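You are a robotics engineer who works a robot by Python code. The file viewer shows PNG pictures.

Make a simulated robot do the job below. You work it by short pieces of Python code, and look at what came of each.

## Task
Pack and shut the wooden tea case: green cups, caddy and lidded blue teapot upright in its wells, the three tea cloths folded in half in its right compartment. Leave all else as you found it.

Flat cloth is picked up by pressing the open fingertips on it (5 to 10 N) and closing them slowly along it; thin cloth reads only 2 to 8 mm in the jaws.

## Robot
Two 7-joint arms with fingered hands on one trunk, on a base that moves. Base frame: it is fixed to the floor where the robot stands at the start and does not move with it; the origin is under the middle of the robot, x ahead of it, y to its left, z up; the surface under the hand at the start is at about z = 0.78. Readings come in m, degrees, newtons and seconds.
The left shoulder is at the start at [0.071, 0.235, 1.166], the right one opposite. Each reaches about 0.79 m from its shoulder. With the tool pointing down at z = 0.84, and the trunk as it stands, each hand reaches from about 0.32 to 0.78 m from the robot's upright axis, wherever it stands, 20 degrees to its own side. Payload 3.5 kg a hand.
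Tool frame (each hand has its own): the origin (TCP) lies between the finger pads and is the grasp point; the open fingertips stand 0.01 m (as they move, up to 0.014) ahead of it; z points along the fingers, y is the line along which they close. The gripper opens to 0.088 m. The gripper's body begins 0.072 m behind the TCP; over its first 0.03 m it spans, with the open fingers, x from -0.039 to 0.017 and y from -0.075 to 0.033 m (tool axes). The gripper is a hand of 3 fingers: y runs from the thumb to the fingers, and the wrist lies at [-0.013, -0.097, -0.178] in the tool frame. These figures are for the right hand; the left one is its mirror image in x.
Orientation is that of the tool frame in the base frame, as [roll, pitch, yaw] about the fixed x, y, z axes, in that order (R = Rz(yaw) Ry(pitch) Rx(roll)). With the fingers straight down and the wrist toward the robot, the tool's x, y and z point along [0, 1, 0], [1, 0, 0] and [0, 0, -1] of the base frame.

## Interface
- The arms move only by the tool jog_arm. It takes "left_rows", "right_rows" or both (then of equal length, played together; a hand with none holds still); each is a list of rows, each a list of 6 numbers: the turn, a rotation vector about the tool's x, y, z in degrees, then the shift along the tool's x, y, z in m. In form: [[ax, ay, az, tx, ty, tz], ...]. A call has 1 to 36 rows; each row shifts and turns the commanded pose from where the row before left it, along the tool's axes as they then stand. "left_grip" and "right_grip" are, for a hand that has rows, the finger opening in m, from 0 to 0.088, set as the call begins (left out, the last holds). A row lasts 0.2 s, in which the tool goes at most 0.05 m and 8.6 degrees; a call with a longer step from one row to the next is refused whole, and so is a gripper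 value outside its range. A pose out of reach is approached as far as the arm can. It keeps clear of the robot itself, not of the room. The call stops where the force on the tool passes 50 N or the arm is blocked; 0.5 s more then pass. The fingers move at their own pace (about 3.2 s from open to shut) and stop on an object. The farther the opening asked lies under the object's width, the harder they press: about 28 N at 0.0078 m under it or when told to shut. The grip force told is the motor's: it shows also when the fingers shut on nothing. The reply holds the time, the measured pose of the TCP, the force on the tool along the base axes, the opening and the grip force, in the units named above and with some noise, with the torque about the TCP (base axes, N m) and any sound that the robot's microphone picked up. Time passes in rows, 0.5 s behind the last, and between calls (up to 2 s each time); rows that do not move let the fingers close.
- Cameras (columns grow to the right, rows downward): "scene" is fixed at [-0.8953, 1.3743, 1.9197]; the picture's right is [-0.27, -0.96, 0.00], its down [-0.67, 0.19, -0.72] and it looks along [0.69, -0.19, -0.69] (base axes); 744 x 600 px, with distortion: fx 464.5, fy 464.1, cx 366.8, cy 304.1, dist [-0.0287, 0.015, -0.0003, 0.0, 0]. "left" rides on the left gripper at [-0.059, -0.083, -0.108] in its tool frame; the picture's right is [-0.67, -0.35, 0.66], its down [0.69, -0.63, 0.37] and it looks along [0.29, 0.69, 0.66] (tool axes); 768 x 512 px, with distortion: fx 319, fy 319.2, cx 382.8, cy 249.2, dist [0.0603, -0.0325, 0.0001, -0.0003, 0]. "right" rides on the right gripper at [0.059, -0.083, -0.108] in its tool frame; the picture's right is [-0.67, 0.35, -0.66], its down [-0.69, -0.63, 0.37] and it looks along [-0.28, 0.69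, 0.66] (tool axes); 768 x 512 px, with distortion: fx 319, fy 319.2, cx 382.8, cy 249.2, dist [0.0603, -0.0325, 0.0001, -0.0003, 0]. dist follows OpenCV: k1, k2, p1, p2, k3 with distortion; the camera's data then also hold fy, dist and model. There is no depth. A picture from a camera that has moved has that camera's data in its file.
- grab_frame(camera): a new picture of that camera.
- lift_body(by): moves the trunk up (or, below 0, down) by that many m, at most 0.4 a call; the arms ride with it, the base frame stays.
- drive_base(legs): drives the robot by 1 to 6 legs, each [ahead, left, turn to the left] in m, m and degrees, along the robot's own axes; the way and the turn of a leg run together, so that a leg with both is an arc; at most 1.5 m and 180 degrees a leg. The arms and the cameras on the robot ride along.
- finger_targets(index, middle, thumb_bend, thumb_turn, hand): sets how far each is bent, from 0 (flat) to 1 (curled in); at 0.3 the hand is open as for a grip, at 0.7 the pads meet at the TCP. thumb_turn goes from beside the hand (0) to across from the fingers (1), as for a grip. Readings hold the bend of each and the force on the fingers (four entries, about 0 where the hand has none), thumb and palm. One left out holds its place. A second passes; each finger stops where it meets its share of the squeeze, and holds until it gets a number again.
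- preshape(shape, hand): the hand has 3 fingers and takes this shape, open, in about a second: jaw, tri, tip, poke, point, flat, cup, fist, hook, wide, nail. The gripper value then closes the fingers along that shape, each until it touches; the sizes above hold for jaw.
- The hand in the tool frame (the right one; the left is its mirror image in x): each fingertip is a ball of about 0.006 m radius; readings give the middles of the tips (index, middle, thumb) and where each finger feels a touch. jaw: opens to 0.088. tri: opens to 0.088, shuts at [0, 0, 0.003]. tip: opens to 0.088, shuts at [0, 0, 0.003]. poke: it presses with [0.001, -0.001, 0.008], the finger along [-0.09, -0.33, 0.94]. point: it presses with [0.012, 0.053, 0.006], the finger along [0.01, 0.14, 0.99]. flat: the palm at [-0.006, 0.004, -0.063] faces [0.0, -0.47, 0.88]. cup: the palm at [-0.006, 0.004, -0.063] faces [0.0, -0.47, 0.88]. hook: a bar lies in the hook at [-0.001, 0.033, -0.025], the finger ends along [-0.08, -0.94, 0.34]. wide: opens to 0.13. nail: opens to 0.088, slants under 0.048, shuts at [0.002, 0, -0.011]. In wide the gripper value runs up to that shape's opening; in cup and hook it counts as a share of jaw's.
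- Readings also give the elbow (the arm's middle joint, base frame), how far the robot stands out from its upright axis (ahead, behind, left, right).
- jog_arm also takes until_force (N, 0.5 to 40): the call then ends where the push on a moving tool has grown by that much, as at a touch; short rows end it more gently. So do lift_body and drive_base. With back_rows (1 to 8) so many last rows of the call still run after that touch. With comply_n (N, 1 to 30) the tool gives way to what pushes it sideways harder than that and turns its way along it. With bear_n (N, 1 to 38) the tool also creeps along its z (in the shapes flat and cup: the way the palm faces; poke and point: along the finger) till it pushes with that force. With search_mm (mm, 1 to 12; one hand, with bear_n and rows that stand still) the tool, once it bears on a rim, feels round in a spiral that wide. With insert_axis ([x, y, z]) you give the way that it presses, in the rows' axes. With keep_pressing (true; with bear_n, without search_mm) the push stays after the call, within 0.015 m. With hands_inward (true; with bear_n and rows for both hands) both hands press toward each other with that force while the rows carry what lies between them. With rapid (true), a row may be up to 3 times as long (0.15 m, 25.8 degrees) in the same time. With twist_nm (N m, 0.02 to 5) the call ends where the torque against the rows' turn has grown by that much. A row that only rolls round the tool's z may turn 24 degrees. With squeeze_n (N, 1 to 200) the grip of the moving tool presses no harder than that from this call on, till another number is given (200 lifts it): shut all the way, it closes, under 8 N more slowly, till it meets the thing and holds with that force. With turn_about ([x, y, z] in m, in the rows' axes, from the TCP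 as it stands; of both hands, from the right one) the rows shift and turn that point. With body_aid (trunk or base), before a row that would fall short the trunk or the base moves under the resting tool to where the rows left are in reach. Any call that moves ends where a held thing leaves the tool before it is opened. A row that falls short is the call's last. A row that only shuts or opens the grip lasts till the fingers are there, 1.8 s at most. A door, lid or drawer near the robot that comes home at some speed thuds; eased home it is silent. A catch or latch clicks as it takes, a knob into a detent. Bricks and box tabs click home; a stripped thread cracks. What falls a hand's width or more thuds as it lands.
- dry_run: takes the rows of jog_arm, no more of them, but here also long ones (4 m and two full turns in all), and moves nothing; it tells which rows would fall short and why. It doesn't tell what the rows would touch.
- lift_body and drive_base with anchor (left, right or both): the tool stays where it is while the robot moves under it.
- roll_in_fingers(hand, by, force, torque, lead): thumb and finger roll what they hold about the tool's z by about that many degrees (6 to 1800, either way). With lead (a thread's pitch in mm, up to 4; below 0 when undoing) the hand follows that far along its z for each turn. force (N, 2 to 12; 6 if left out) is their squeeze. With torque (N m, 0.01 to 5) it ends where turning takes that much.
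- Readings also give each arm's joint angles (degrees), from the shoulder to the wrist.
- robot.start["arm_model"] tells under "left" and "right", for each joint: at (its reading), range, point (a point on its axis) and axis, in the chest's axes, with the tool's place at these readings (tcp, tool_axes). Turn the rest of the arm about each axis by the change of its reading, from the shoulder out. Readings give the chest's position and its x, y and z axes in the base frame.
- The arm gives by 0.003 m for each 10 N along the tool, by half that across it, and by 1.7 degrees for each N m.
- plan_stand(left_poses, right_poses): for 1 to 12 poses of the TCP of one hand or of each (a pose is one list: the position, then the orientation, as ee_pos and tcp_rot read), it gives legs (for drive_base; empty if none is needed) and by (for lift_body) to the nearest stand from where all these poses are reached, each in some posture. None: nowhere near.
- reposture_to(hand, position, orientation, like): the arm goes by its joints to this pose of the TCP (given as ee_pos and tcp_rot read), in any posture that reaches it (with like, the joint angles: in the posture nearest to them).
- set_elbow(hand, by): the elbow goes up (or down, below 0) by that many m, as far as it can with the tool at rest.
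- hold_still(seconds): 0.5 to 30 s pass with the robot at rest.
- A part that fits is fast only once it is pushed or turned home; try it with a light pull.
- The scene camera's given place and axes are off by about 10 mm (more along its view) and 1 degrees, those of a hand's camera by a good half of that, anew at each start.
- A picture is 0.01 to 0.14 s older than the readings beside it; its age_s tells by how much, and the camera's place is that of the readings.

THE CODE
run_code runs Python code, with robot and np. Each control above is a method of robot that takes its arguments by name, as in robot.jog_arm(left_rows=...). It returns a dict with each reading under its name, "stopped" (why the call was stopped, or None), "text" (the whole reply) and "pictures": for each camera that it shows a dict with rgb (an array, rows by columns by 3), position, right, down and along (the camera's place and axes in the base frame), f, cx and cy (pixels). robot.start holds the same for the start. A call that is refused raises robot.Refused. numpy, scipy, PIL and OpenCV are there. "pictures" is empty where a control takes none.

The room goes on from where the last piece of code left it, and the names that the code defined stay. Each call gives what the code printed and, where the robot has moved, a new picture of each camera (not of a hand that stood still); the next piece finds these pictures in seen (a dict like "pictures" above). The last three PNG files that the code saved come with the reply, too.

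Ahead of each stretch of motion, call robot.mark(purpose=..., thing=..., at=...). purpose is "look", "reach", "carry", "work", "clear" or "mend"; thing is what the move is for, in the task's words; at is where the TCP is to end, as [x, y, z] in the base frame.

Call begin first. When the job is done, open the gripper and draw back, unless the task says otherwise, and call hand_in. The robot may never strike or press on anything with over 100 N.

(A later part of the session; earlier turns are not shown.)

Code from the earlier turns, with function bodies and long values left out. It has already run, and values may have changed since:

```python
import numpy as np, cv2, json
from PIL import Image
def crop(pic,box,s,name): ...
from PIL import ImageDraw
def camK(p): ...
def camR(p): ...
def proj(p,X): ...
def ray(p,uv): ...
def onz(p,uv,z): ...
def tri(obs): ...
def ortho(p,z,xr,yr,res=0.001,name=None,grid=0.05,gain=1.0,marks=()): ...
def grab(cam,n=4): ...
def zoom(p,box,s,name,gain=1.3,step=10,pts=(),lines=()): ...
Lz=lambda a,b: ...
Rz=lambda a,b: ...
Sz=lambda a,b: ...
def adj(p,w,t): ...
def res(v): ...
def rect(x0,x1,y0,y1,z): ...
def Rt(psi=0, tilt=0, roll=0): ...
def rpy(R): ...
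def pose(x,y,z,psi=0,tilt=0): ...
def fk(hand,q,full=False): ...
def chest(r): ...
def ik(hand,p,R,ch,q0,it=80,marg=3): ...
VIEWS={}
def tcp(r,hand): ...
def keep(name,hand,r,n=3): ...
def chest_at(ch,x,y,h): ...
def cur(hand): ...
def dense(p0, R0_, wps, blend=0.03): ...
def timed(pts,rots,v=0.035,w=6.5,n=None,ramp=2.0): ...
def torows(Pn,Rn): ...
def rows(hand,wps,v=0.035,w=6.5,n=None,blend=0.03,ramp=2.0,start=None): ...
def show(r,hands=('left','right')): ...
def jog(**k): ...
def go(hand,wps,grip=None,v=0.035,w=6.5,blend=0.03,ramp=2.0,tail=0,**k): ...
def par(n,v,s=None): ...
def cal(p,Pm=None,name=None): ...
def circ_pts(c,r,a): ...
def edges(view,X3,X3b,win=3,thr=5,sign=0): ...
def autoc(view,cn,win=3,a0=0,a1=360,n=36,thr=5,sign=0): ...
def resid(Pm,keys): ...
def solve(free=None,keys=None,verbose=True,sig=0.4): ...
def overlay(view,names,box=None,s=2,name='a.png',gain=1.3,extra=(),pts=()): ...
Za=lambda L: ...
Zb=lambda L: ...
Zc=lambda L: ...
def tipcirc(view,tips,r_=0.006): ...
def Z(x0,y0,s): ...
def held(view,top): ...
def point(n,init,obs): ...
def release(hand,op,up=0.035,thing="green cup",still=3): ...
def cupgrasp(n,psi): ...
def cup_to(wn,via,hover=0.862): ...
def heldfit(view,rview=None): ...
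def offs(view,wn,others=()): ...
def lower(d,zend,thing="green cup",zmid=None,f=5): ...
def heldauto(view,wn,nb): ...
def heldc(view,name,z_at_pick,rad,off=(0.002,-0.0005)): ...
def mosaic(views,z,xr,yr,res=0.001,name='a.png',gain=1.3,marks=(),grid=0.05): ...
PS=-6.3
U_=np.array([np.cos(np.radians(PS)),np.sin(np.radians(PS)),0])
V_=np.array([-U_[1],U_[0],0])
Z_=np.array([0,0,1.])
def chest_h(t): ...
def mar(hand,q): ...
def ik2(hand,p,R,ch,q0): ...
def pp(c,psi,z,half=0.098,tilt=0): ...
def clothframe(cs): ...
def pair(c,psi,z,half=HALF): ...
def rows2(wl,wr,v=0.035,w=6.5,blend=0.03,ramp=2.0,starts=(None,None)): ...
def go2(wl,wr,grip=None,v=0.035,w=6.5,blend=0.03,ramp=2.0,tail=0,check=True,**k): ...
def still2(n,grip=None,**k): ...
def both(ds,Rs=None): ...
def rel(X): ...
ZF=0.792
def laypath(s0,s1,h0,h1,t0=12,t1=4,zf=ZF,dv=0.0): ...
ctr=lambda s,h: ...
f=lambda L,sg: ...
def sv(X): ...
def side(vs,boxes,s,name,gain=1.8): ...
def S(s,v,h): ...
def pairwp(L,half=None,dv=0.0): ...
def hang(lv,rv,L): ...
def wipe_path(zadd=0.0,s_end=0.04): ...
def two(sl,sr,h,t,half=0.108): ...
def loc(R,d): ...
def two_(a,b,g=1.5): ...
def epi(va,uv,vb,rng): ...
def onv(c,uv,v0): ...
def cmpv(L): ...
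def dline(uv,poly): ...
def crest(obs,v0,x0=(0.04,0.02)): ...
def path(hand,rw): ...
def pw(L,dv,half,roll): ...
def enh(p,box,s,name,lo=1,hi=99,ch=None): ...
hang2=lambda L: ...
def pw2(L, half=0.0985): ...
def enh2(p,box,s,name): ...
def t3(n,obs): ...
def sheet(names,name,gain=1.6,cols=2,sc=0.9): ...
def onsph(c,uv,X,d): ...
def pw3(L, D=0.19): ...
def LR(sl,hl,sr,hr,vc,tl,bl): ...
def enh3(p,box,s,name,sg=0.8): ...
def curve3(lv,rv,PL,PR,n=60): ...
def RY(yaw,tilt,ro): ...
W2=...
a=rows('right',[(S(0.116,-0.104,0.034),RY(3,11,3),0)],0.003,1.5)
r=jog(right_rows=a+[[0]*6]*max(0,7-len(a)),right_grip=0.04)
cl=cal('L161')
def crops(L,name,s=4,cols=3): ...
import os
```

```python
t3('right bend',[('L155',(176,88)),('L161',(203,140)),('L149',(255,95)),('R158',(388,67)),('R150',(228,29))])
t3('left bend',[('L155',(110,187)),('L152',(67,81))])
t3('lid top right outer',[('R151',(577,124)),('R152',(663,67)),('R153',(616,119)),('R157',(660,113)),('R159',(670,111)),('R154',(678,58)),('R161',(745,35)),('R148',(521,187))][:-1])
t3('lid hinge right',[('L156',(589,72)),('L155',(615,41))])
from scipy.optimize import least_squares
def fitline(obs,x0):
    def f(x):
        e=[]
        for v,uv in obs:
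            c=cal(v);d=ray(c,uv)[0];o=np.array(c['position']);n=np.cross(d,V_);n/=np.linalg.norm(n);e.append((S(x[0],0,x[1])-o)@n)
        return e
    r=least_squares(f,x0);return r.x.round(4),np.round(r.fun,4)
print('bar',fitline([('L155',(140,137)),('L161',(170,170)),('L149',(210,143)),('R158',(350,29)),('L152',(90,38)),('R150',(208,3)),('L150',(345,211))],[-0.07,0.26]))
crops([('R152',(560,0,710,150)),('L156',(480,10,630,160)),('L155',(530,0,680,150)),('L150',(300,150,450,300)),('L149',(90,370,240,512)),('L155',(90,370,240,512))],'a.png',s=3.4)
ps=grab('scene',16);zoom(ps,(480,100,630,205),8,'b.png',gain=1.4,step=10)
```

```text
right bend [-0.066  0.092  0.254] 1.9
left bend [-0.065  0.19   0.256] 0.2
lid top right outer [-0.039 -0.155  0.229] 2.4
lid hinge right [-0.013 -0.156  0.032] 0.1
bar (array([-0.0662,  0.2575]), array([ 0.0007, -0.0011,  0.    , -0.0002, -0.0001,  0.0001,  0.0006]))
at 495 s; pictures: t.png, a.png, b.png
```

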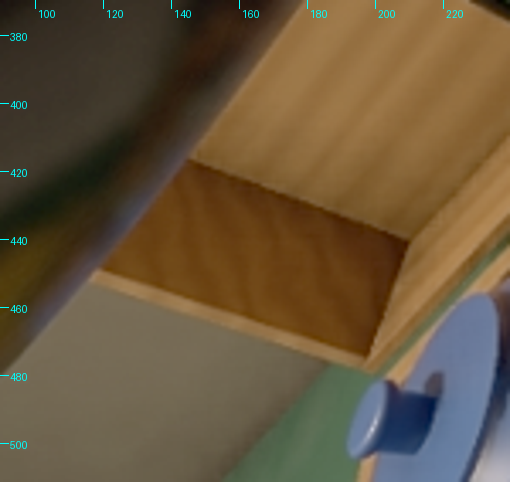

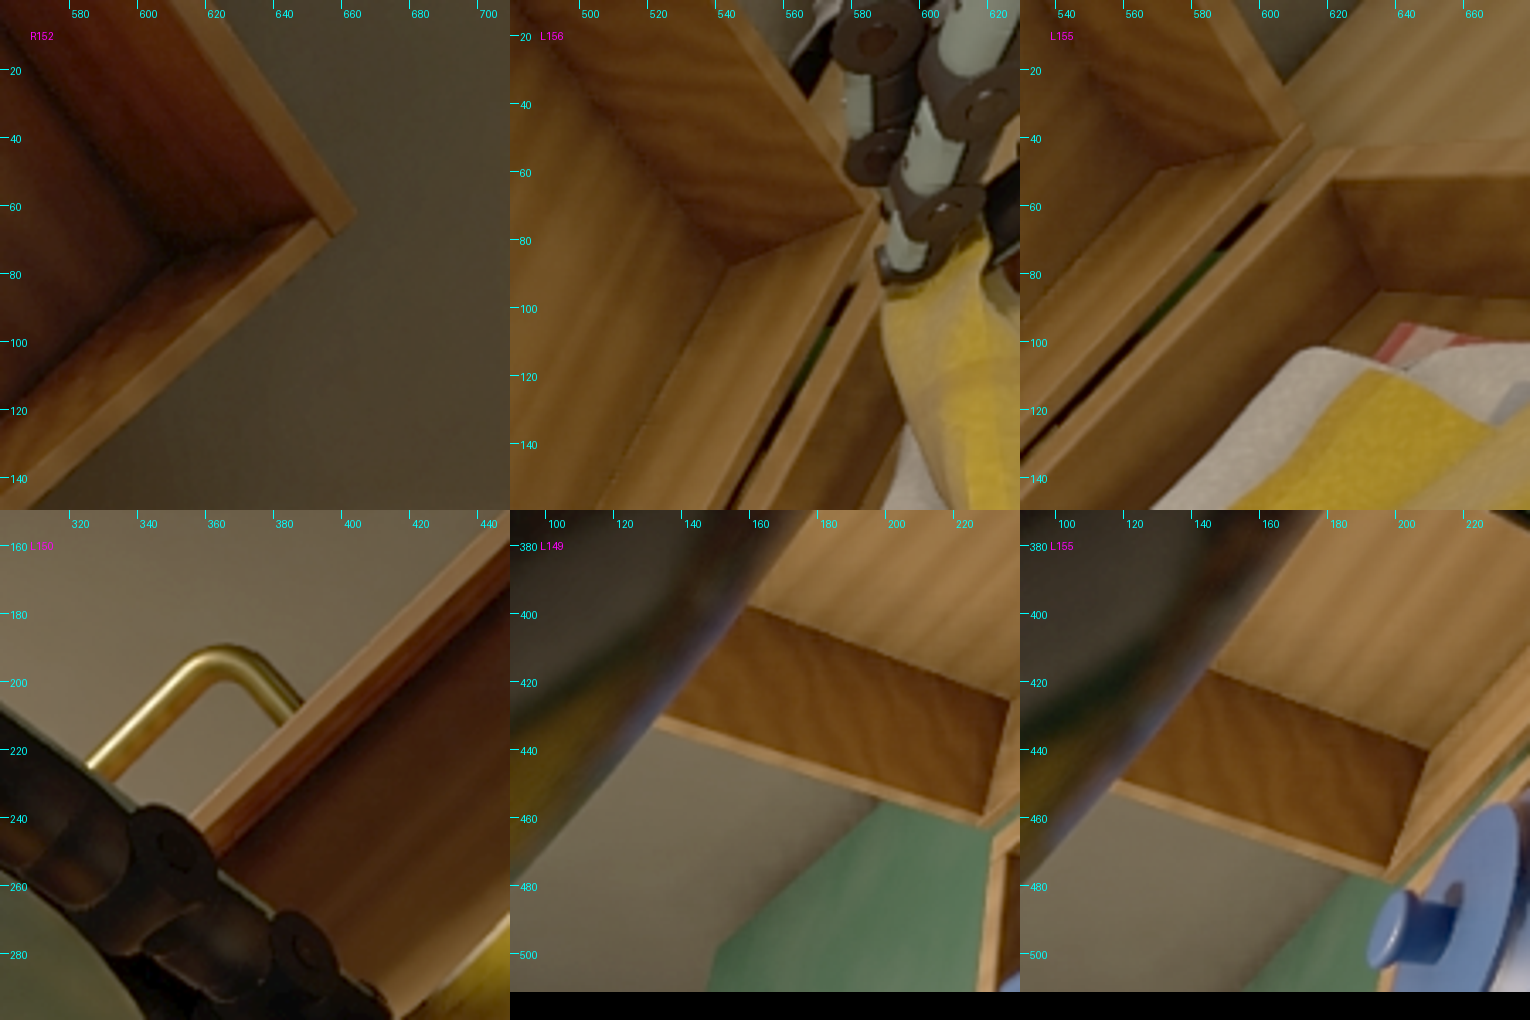

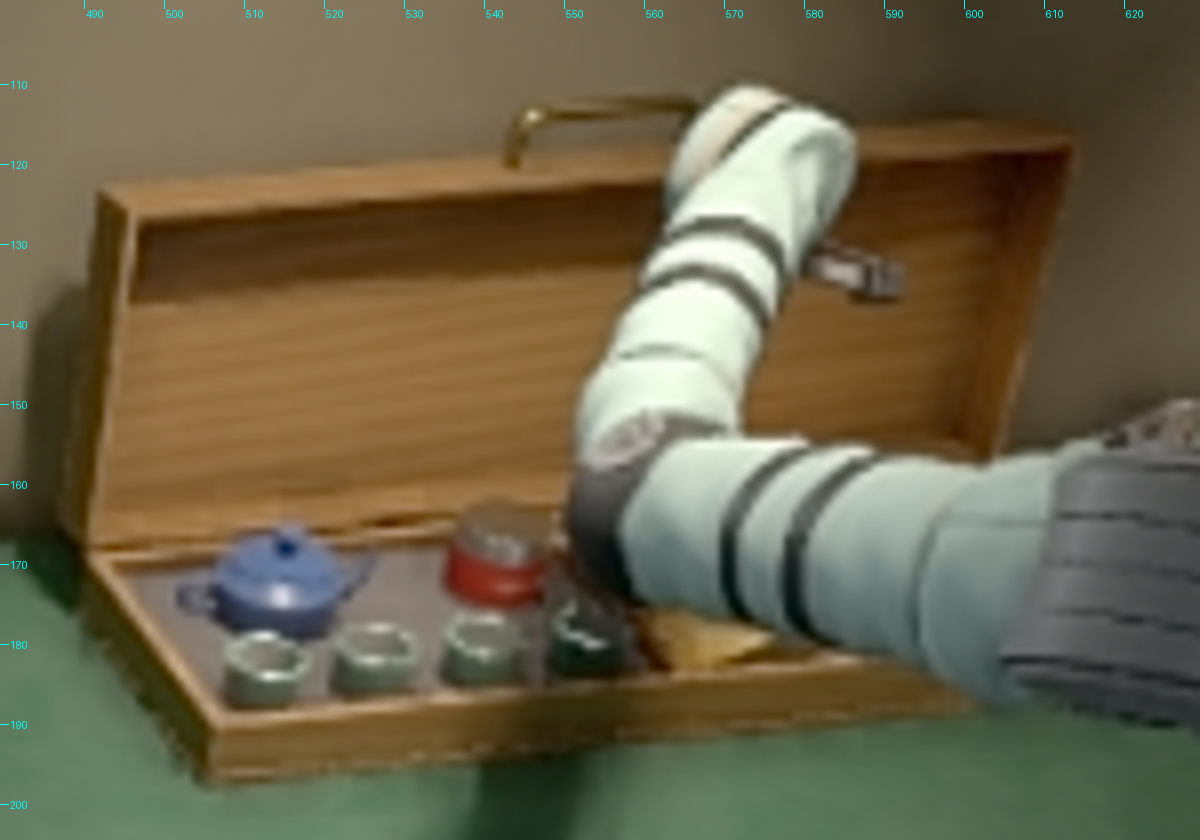

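```python
HG=np.array([-0.012,0.031]);BAR=np.array([-0.0662,0.2575]);rb=np.linalg.norm(BAR-HG);a0=np.degrees(np.arctan2(*(BAR-HG)[::-1]));OPEN=97.6
print(rb,a0,a0-OPEN)
VG=0.15;DG=0.009
def barpos(ang): a=np.radians(ang+a0-OPEN);return S(HG[0]+rb*np.cos(a),VG,HG[1]+rb*np.sin(a))
def lidpose(ang,tilt,d=DG):
    R=Rt(PS,tilt,0);return barpos(ang)+R[:,2]*d,R
for tl in(35,42,50):
    P,R=lidpose(OPEN,tl);pre=P-R[:,2]*0.045
    W=[(S(0.035,0.14,0.265),Rt(PS-8,tl-10,0),0.03),(pre,R,0),(P,R,0)]
    a=rows('left',W,0.03,7);print(tl,sv(P),len(a),robot.dry_run(left_rows=a)['text'])
```

```text
0.23289458988993283 103.45745763506211 5.857457635062119
35 [-0.071  0.15   0.25 ] 10 left hand would fall short: row 10 (row 10: the arm is stretched; short by 0.008 m and 0.0 degrees; the last pose is in reach with the trunk moved by -0.15 m; with body_aid the robot looks for a place from which the rows are in reach)
left fingertips at the last pose, as now bent (base frame): [[0.972, -0.062, 1.056], [0.973, -0.048, 1.056], [0.922, -0.051, 1.021]]
42 [-0.072  0.15   0.251] 11 every row is in reach
left fingertips at the last pose, as now bent (base frame): [[0.97, -0.062, 1.061], [0.972, -0.048, 1.061], [0.925, -0.052, 1.019]]
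50 [-0.073  0.15   0.252] 12 every row is in reach
left fingertips at the last pose, as now bent (base frame): [[0.969, -0.061, 1.065], [0.97, -0.047, 1.065], [0.929, -0.052, 1.017]]
at 495 s; pictures: scene
```

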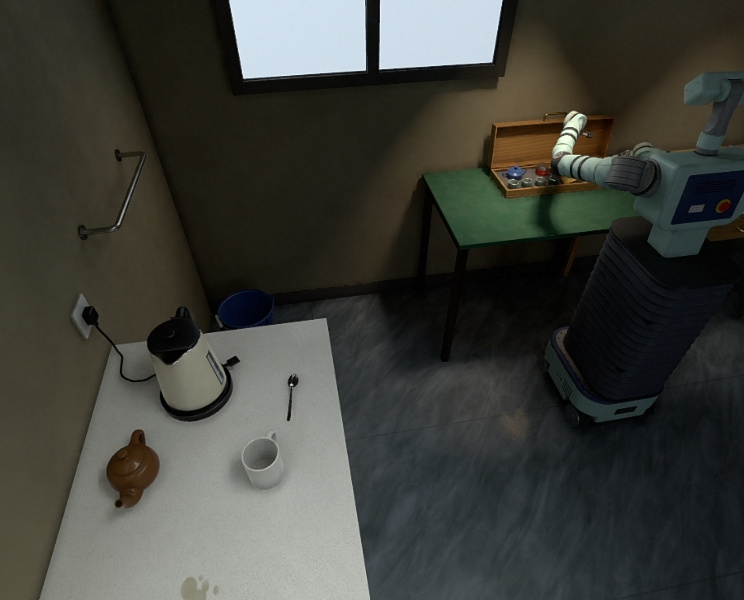

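```python
TL=45
P,R=lidpose(OPEN,TL);pre=P-R[:,2]*0.036
wl=[(S(0.03,0.142,0.255),Rt(PS-8,TL-12,0),0.035),(pre,R,0)]
wr=[(S(0.124,-0.104,0.065),RY(2,11,2),0.015),(S(0.16,-0.10,0.135),RY(3,12,0),0.04),(S(0.265,-0.10,0.17),RY(5,18,0),0)]
arc=[lidpose(a,TL)+(0,) for a in np.linspace(OPEN,0,15)]
a=rows('left',wl+arc,0.045,8);print(len(a),robot.dry_run(left_rows=a)['text'])
a,b=rows2(wl,wr,0.022,5.5);d=robot.dry_run(left_rows=a,right_rows=b)['text'];print(len(a),d);assert d.startswith('every')
robot.mark(purpose='reach',thing='lid handle of the tea case',at=list(map(float,P)))
r=jog(left_rows=a,right_rows=b,left_grip=0.026,right_grip=0.05)
keep('L162','left',r,8);keep('R162','right',r,12)
print(r['left_fingertips'])
cl=cal('L162')
zoom(VIEWS['L162'],(250,130,620,450),3.2,'a.png',gain=1.6,step=20,lines=[proj(cl,[S(BAR[0],v,BAR[1]) for v in np.linspace(0.09,0.19,11)])])
zoom(VIEWS['R162'],(0,0,768,512),1.7,'b.png',gain=1.6,step=50)
```

```text
18 every row is in reach
left fingertips at the last pose, as now bent (base frame): [[0.685, -0.03, 0.86], [0.686, -0.016, 0.86], [0.641, -0.02, 0.817]]
12 every row is in reach
left fingertips at the last pose, as now bent (base frame): [[0.944, -0.059, 1.088], [0.946, -0.045, 1.088], [0.901, -0.049, 1.044]]
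right fingertips at the last pose, as now bent (base frame): [[0.61, -0.26, 0.966], [0.609, -0.274, 0.967], [0.559, -0.264, 0.951]]
t 498.9 stopped: None
left pos [0.9212, -0.0519, 1.0674] rot [135.3, -0.1, 83.7] F [1.0, -3.8, 0.3] T [0.36, 0.19, 0.33] open 0.0239 gf 0.0 ff [0.0, 0.1, 0.0, 0.1, 0.1, 0.1] q [78.1, 18.0, -35.1, 49.1, 3.0, -46.0, 70.8] el [0.495, 0.149, 1.085]
right pos [0.5836, -0.2649, 0.9619] rot [162.3, 0.0, 88.5] F [0.7, 1.3, -0.2] T [-0.06, 0.28, -0.06] open 0.0497 gf 0.1 ff [0.0, 0.0, 0.0, 0.1, 0.1, 0.0] q [42.9, 51.9, -35.7, 131.9, 52.2, -102.1, 91.9] el [0.297, -0.509, 1.013]
  >> left joints allow a turn about the tool's z of: [30.0, -40.0]
  >> right joints allow a turn about the tool's z of: [80.0, -310.0]
[[-0.0048, 0.0194, 0.0035], [0.009, 0.0193, 0.0031], [-0.0004, -0.0185, 0.0024]]
at 499 s; pictures: scene, right, left, a.png, b.png
```

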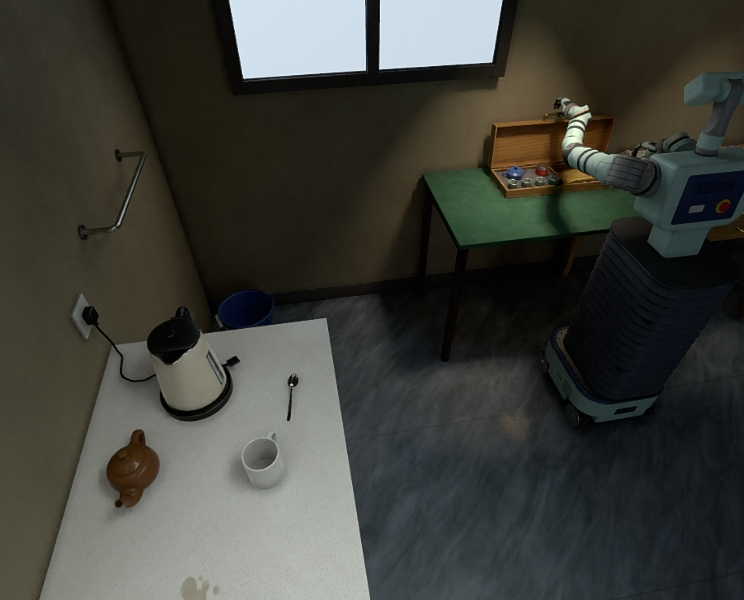

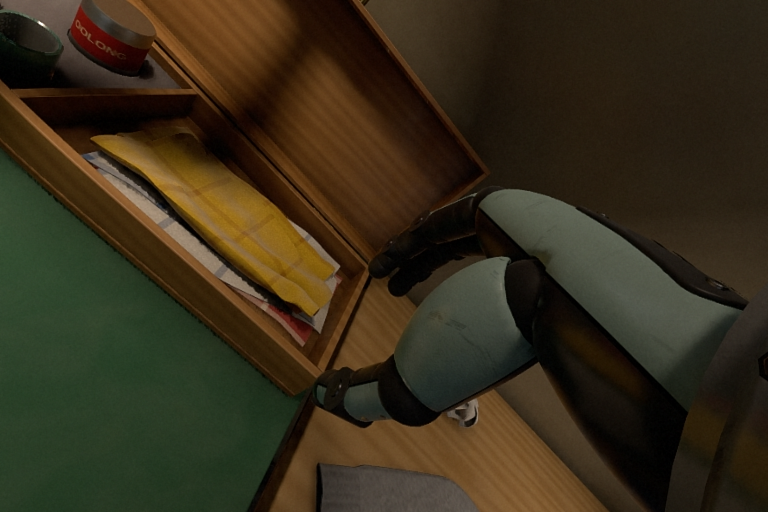

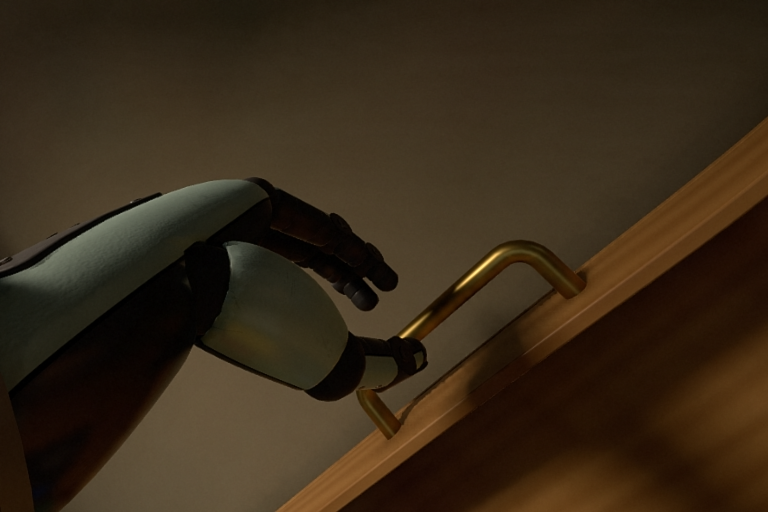

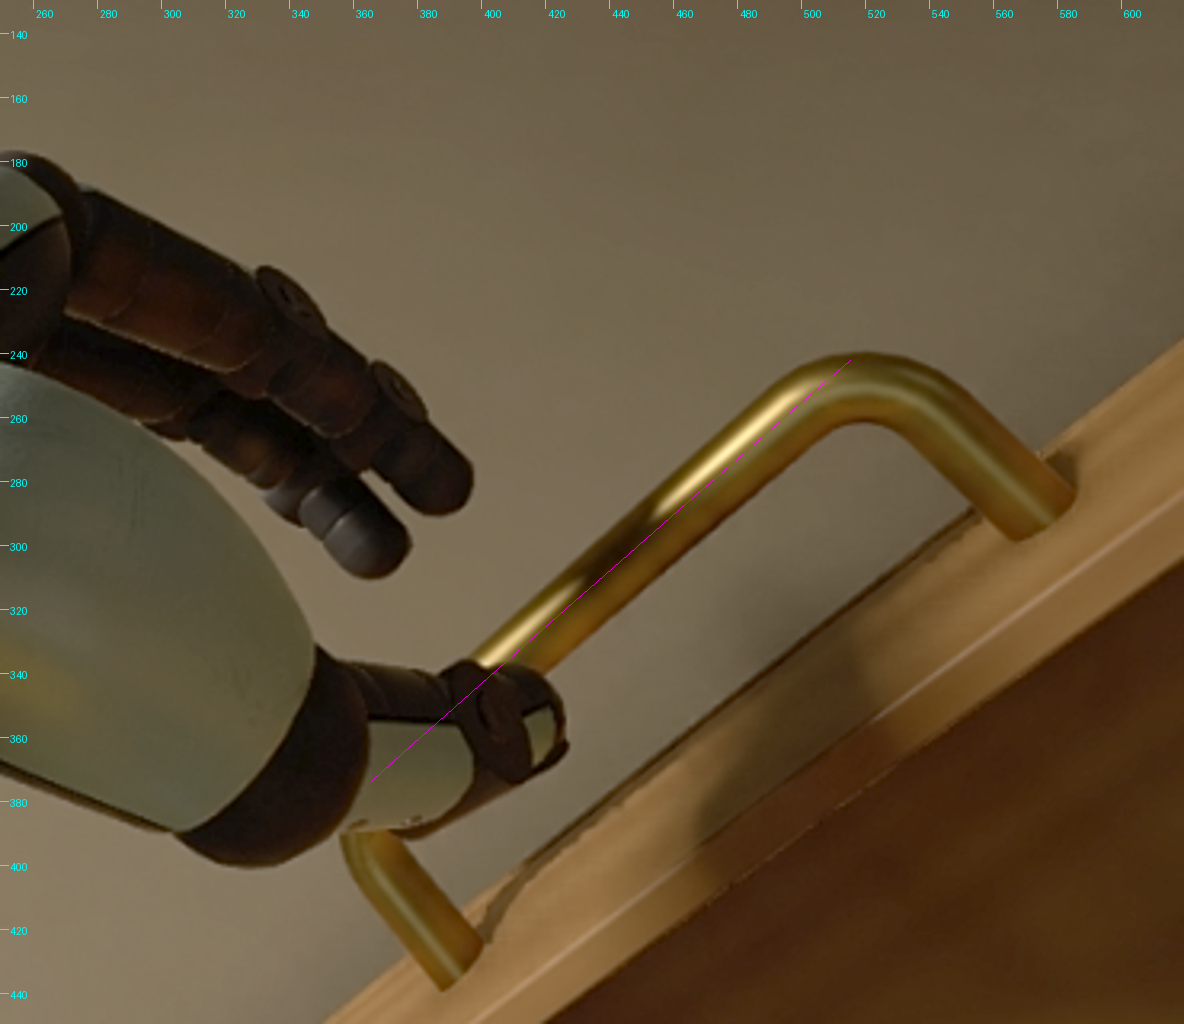

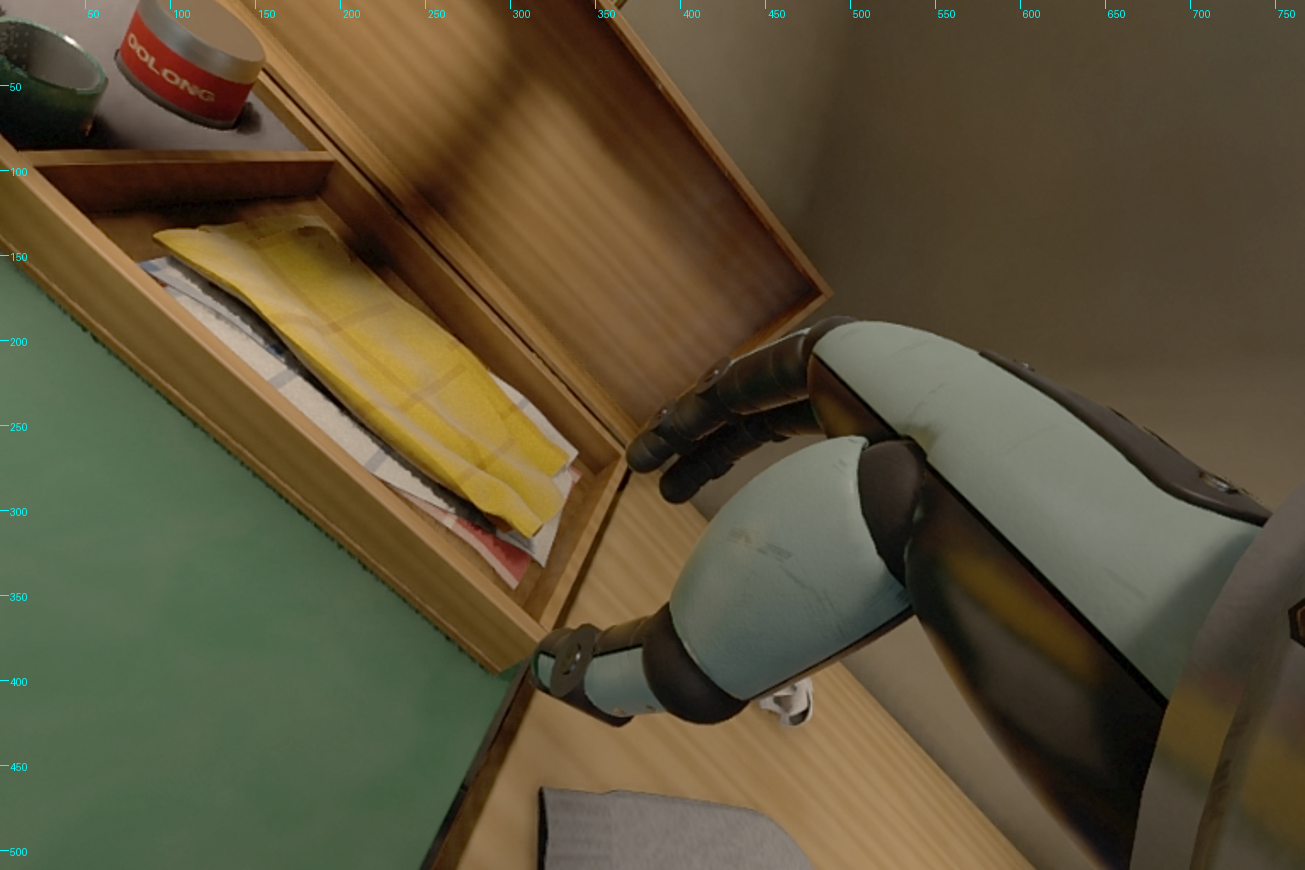

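```python
ps=grab('scene',16);zoom(ps,(480,100,630,205),8,'a.png',gain=1.4,step=10)
zoom(VIEWS['R162'],(60,100,380,380),4,'b.png',gain=1.5,step=20)
cr=cal('R162')
for n,uv in[('fold L',(90,137)),('fold R',(312,316)),('fold mid',(190,225)),('top R corner',(331,292)),('bottom R corner',(337,268))]:print(n,[sv(onz(cr,uv,ZF+h)[0]) for h in(0.012,0.02)])
robot.mark(purpose='reach',thing='lid handle of the tea case',at=list(map(float,P)))
r=go('left',[(P,R,0)],v=0.012,w=4,until_force=8)
print(sv(cur('left')[0]),sv(P))
if r['stopped'] is None:
    r=jog(left_rows=[[0]*6]*6,left_grip=0.0,squeeze_n=15);print(r['left_fingertips']);print(r['text'])
keep('L163','left',r,6)
zoom(VIEWS['L163'],(250,130,620,450),3.2,'c.png',gain=1.6,step=20)
```

```text
fold L [array([0.142, 0.12 , 0.012]), array([0.15 , 0.114, 0.02 ])]
fold R [array([ 0.117, -0.124,  0.012]), array([ 0.126, -0.122,  0.02 ])]
fold mid [array([0.139, 0.019, 0.012]), array([0.147, 0.017, 0.02 ])]
top R corner [array([ 0.065, -0.128,  0.012]), array([ 0.076, -0.126,  0.02 ])]
bottom R corner [array([ 0.02 , -0.118,  0.012]), array([ 0.032, -0.116,  0.02 ])]
t 501.2 stopped: None
left pos [0.948, -0.0544, 1.0436] rot [134.9, -0.1, 83.7] F [0.9, -0.2, 1.9] T [0.33, 0.45, -0.01] open 0.0239 gf 0.0 ff [0.0, 0.1, 0.0, 0.0, 0.0, 0.1] q [85.0, 12.2, -37.9, 26.0, -8.2, -30.2, 76.8] el [0.494, 0.107, 1.112]
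  >> left joints allow a turn about the tool's z of: [20.0, -10.0]
[-0.074  0.15   0.252] [-0.073  0.15   0.251]
t 503.8 stopped: None
left pos [0.9489, -0.0544, 1.042] rot [134.9, 0.0, 83.7] F [1.2, -3.6, -1.8] T [0.23, 0.0, 0.3] open 0.0 gf 14.9 ff [8.3, 0.0, 0.0, 0.0, 16.4, 0.0] q [84.8, 12.2, -37.8, 26.2, -8.6, -30.3, 77.2] el [0.494, 0.108, 1.111]
  >> left_mean force: [1.26, -1.12, 0.38]
  >> left_touch: [[-0.0052, 0.0031, -0.011], -, [-0.0015, -0.0047, -0.0077]]
  >> right_mean force: [0.78, 0.31, -0.35]
  >> left joints allow a turn about the tool's z of: [20.0, -10.0]
[[-0.0046, 0.0022, 0.0033], [0.0094, -0.0001, 0.0006], [-0.0001, -0.005, 0.0021]]
time_s: 503.8
left_ee_pos: [0.9489, -0.0544, 1.042]
left_tcp_rot: [134.9, 0.0, 83.7]
left_wrist_force: [1.2, -3.6, -1.8]
left_mean force: [1.26, -1.12, 0.38]
left_ft_torque: [0.23, 0.0, 0.3]
left_opening: 0.0
left_grasp_force: 14.9
left_shape: jaw
left_bend: [0.7, 0.72, 0.71, 1.0]
left_finger forces: [8.3, 0.0, 0.0, 0.0, 16.4, 0.0]
left_fingertips: [[-0.0046, 0.0022, 0.0033], [0.0094, -0.0001, 0.0006], [-0.0001, -0.005, 0.0021]]
left_touch: [[-0.0052, 0.0031, -0.011], -, [-0.0015, -0.0047, -0.0077]]
left_joint angles: [84.8, 12.2, -37.8, 26.2, -8.6, -30.3, 77.2]
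left_elbow: [0.494, 0.108, 1.111]
right_ee_pos: [0.5843, -0.265, 0.9619]
right_tcp_rot: [162.3, 0.0, 88.5]
right_wrist_force: [0.8, 0.3, -0.4]
right_mean force: [0.78, 0.31, -0.35]
right_ft_torque: [0.01, 0.24, 0.03]
right_opening: 0.0497
right_grasp_force: 0.1
right_shape: jaw
right_bend: [0.47, 0.47, 0.48, 1.0]
right_finger forces: [0.0, 0.0, 0.1, 0.1, 0.1, 0.0]
right_fingertips: [[0.0052, 0.0312, 0.0049], [-0.0096, 0.031, 0.0025], [0.0, -0.0318, 0.0028]]
right_joint angles: [42.9, 51.9, -35.6, 132.0, 52.3, -102.3, 91.9]
right_elbow: [0.297, -0.509, 1.013]
left joints allow a turn about the tool's z of: [20.0, -10.0]
trunk travel left (down, up): [-0.233, 0.221]
robot x, y, heading: [0.1092, -0.0491, -6.4]
stands out: [0.85, 0.26, 0.3, 0.52]
chest position: [0.1241, -0.0472, 1.156]
chest axes: [[0.9846, -0.1102, -0.1355], [0.1114, 0.9938, 0.0008], [0.1346, -0.0158, 0.9908]]
at 504 s; pictures: scene, left, a.png, b.png, c.png
```

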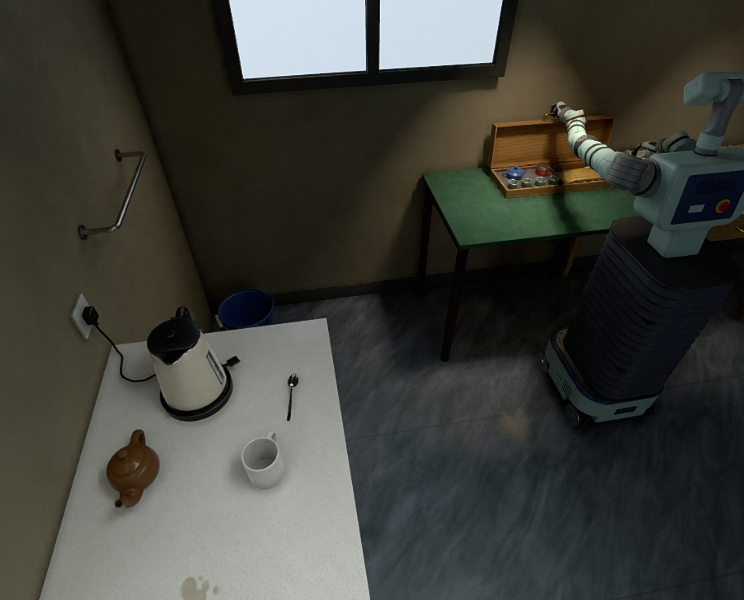

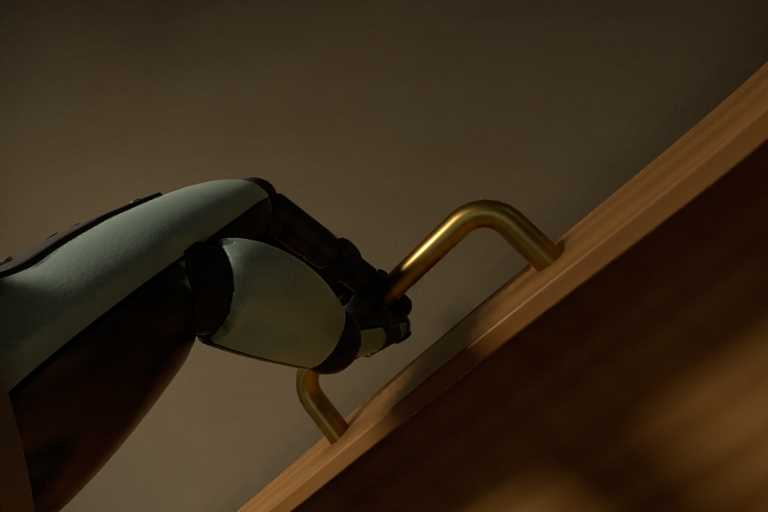

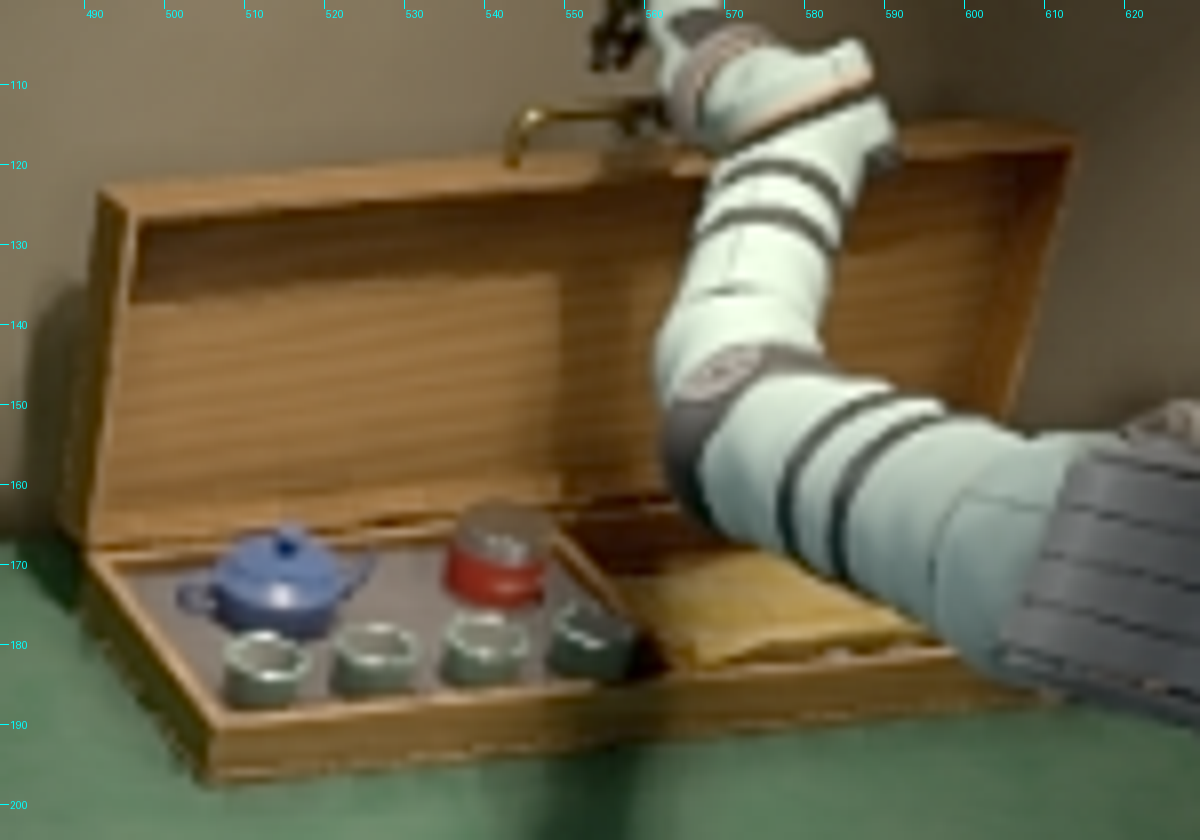

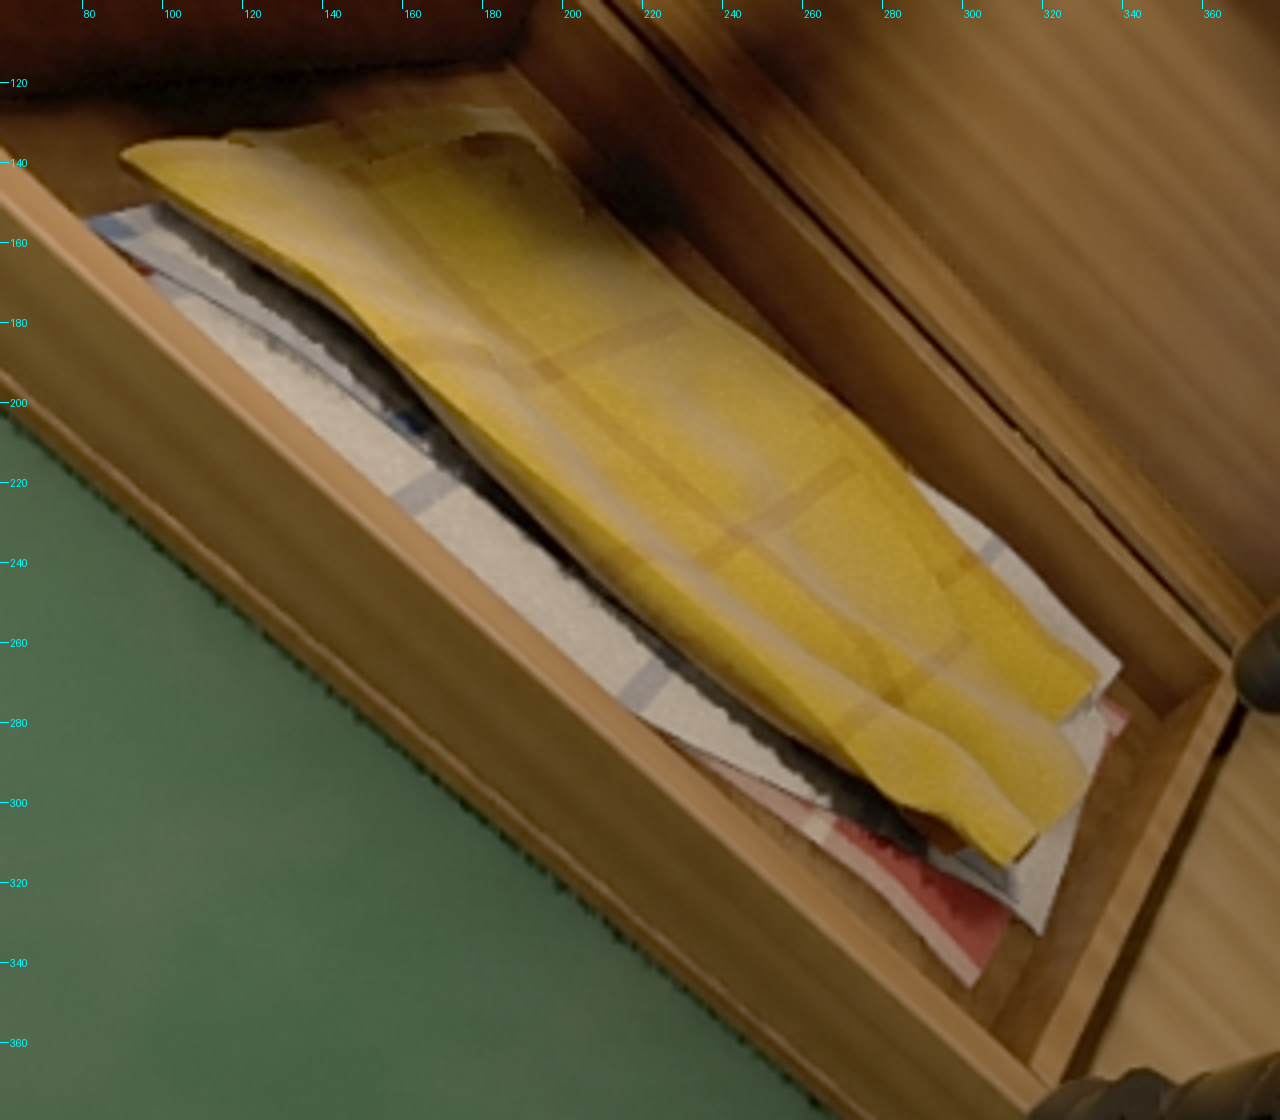

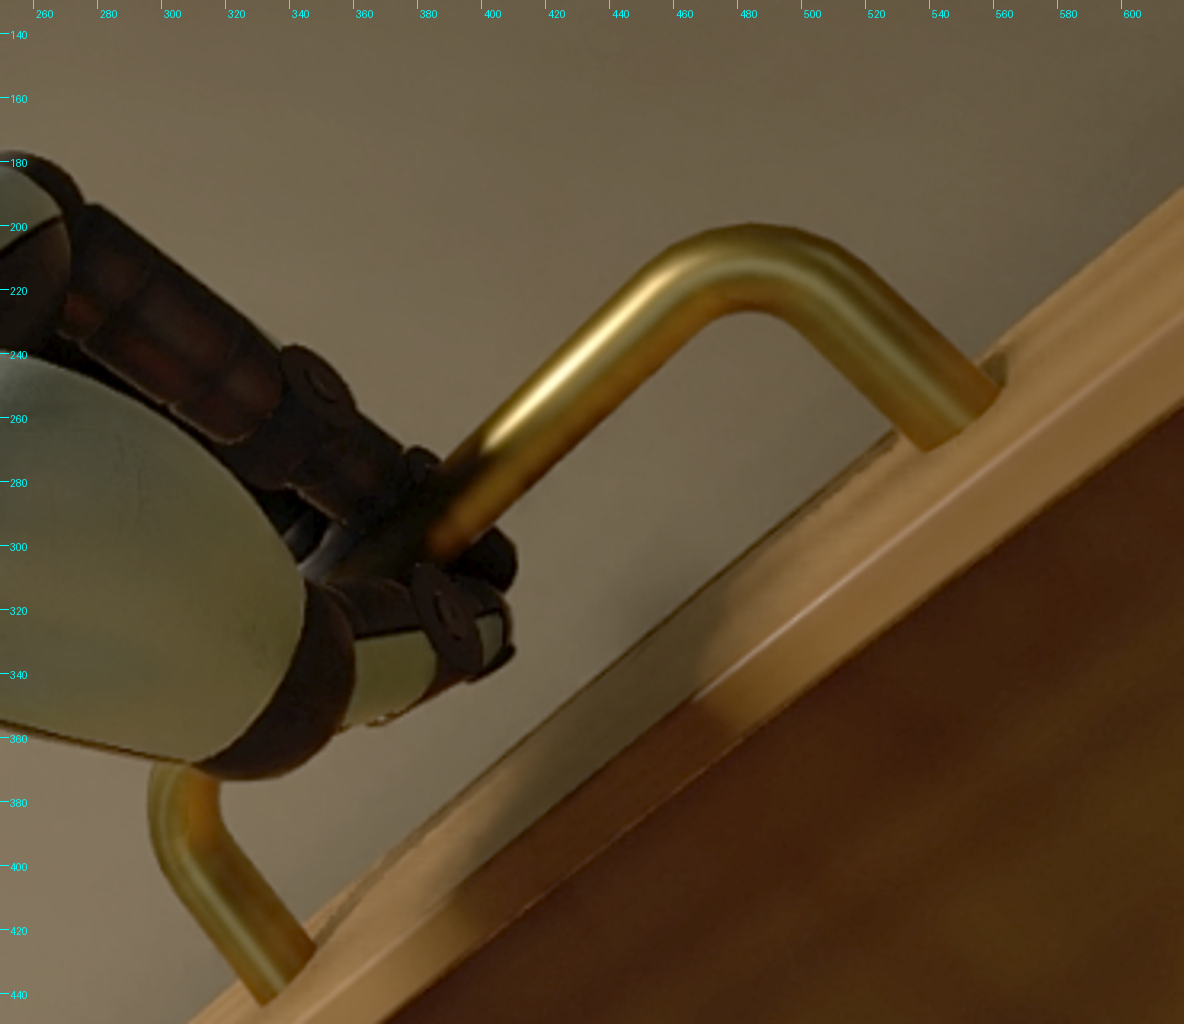

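```python
robot.mark(purpose='work',thing='lid of the tea case',at=list(map(float,lidpose(0,TL)[0])))
def arcw(a1,a2,n): return [lidpose(a,TL)+(0,) for a in np.linspace(a1,a2,n+1)[1:]]
r=go('left',arcw(OPEN,88,5),v=0.008,until_force=14)
F=np.array(r['left_wrist_force']);print(r.get('left_touch'))
if r['stopped'] is None and np.linalg.norm(F)<12:
    r=go('left',arcw(88,25,32),v=0.018,tail=2);print(r.get('left_touch'))
keep('L164','left',r,6);keep('R164','right',r,6)
zoom(VIEWS['R164'],(0,0,768,512),1.5,'b.png',gain=1.6,step=50)
```

```text
t 506.0 stopped: None
left pos [0.908, -0.0495, 1.049] rot [134.8, -0.1, 83.8] F [3.3, -5.6, -11.8] T [0.47, -0.07, 0.2] open 0.0 gf 15.3 ff [6.7, 0.1, 0.1, 0.0, 19.6, 0.0] q [72.8, 18.5, -33.6, 56.6, 0.3, -49.2, 72.2] el [0.488, 0.162, 1.059]
  >> left_touch: [[-0.0059, 0.0019, -0.0106], -, [-0.0014, -0.007, -0.0074]]
  >> left joints allow a turn about the tool's z of: [40.0, -50.0]
[[-0.0059, 0.0019, -0.0106], None, [-0.0014, -0.007, -0.0074]]
at 506 s; pictures: scene, left, b.png
```

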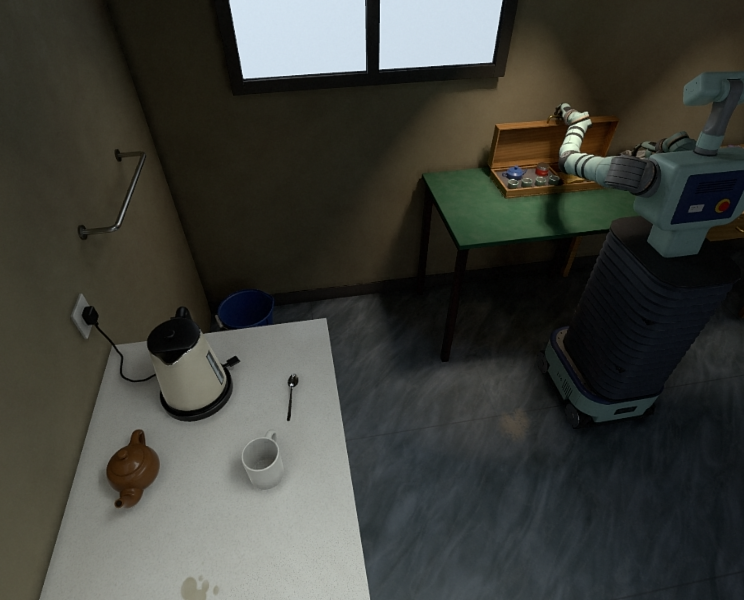

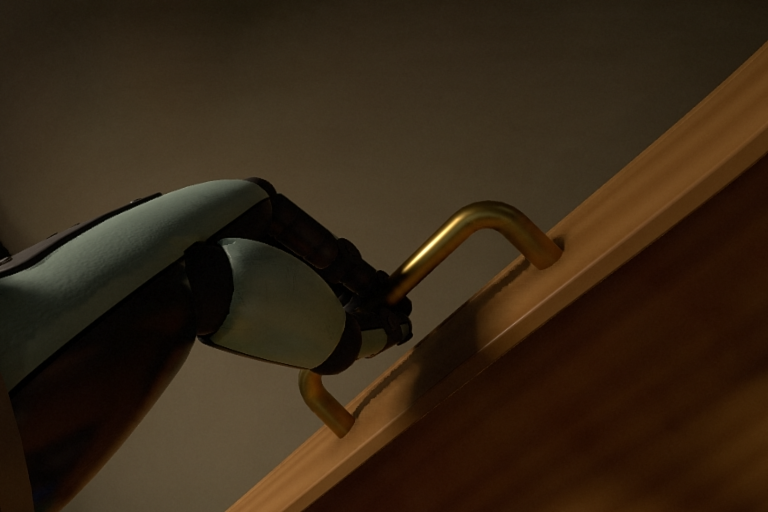

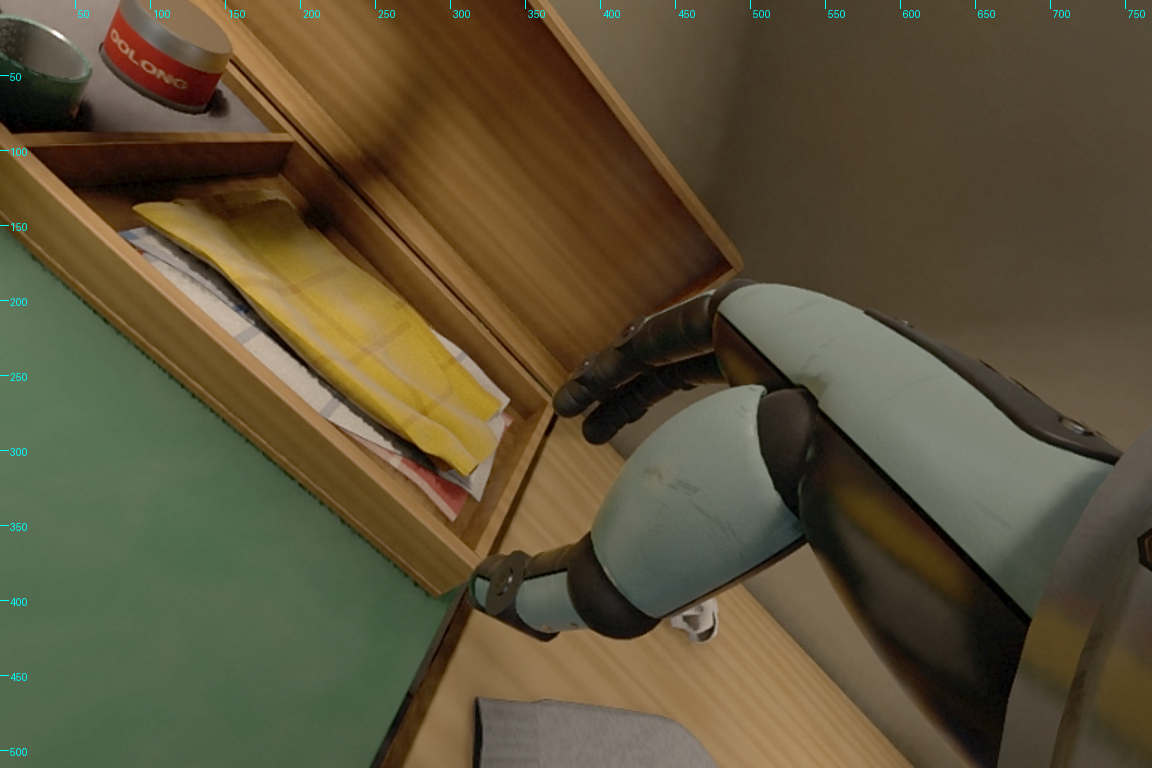

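```python
def arcw(a1,a2,n,d1,d2,dr1=0,dr2=0):
    W=[]
    for t in np.linspace(0,1,n+1)[1:]:
        a=a1+(a2-a1)*t;k=min(1,t*4);p,R=lidpose(a,TL,d1+(d2-d1)*k);q=np.radians(a+a0-OPEN)
        W.append((p+(dr1+(dr2-dr1)*k)*(-U_*np.cos(q)+Z_*np.sin(q)),R,0))
    return W
def fr(r,a):
    F=np.array(r.get('left_mean force') or r['left_wrist_force']);q=np.radians(a+a0-OPEN);er=-U_*np.cos(q)+Z_*np.sin(q);et=-U_*np.sin(q)-Z_*np.cos(q)
    print('angle',a,'radial',round(F@er,1),'closing',round(F@et,1),'side',round(F@V_,1),r.get('left_touch'));return F@er,F@et
r=go('left',arcw(88,52,18,DG,0.013),v=0.018)
f=fr(r,52)
keep('L165','left',r,4)
```

```text
t 508.2 stopped: None
left pos [0.7713, -0.0337, 1.0127] rot [135.3, 0.4, 83.8] F [6.2, -5.9, -8.9] T [0.57, -0.11, 0.25] open 0.0 gf 15.5 ff [8.5, 0.1, 0.0, 0.1, 17.6, 0.0] q [49.7, 22.1, -32.2, 99.3, 2.4, -75.0, 75.5] el [0.428, 0.222, 0.961]
  >> left_touch: [[-0.0063, 0.0029, -0.01], -, [-0.0007, -0.0053, -0.0067]]
  >> left joints allow a turn about the tool's z of: [80.0, -70.0]
angle 52 radial -11.2 closing -1.0 side -5.2 [[-0.0063, 0.0029, -0.01], None, [-0.0007, -0.0053, -0.0067]]
at 508 s; pictures: scene, left
```

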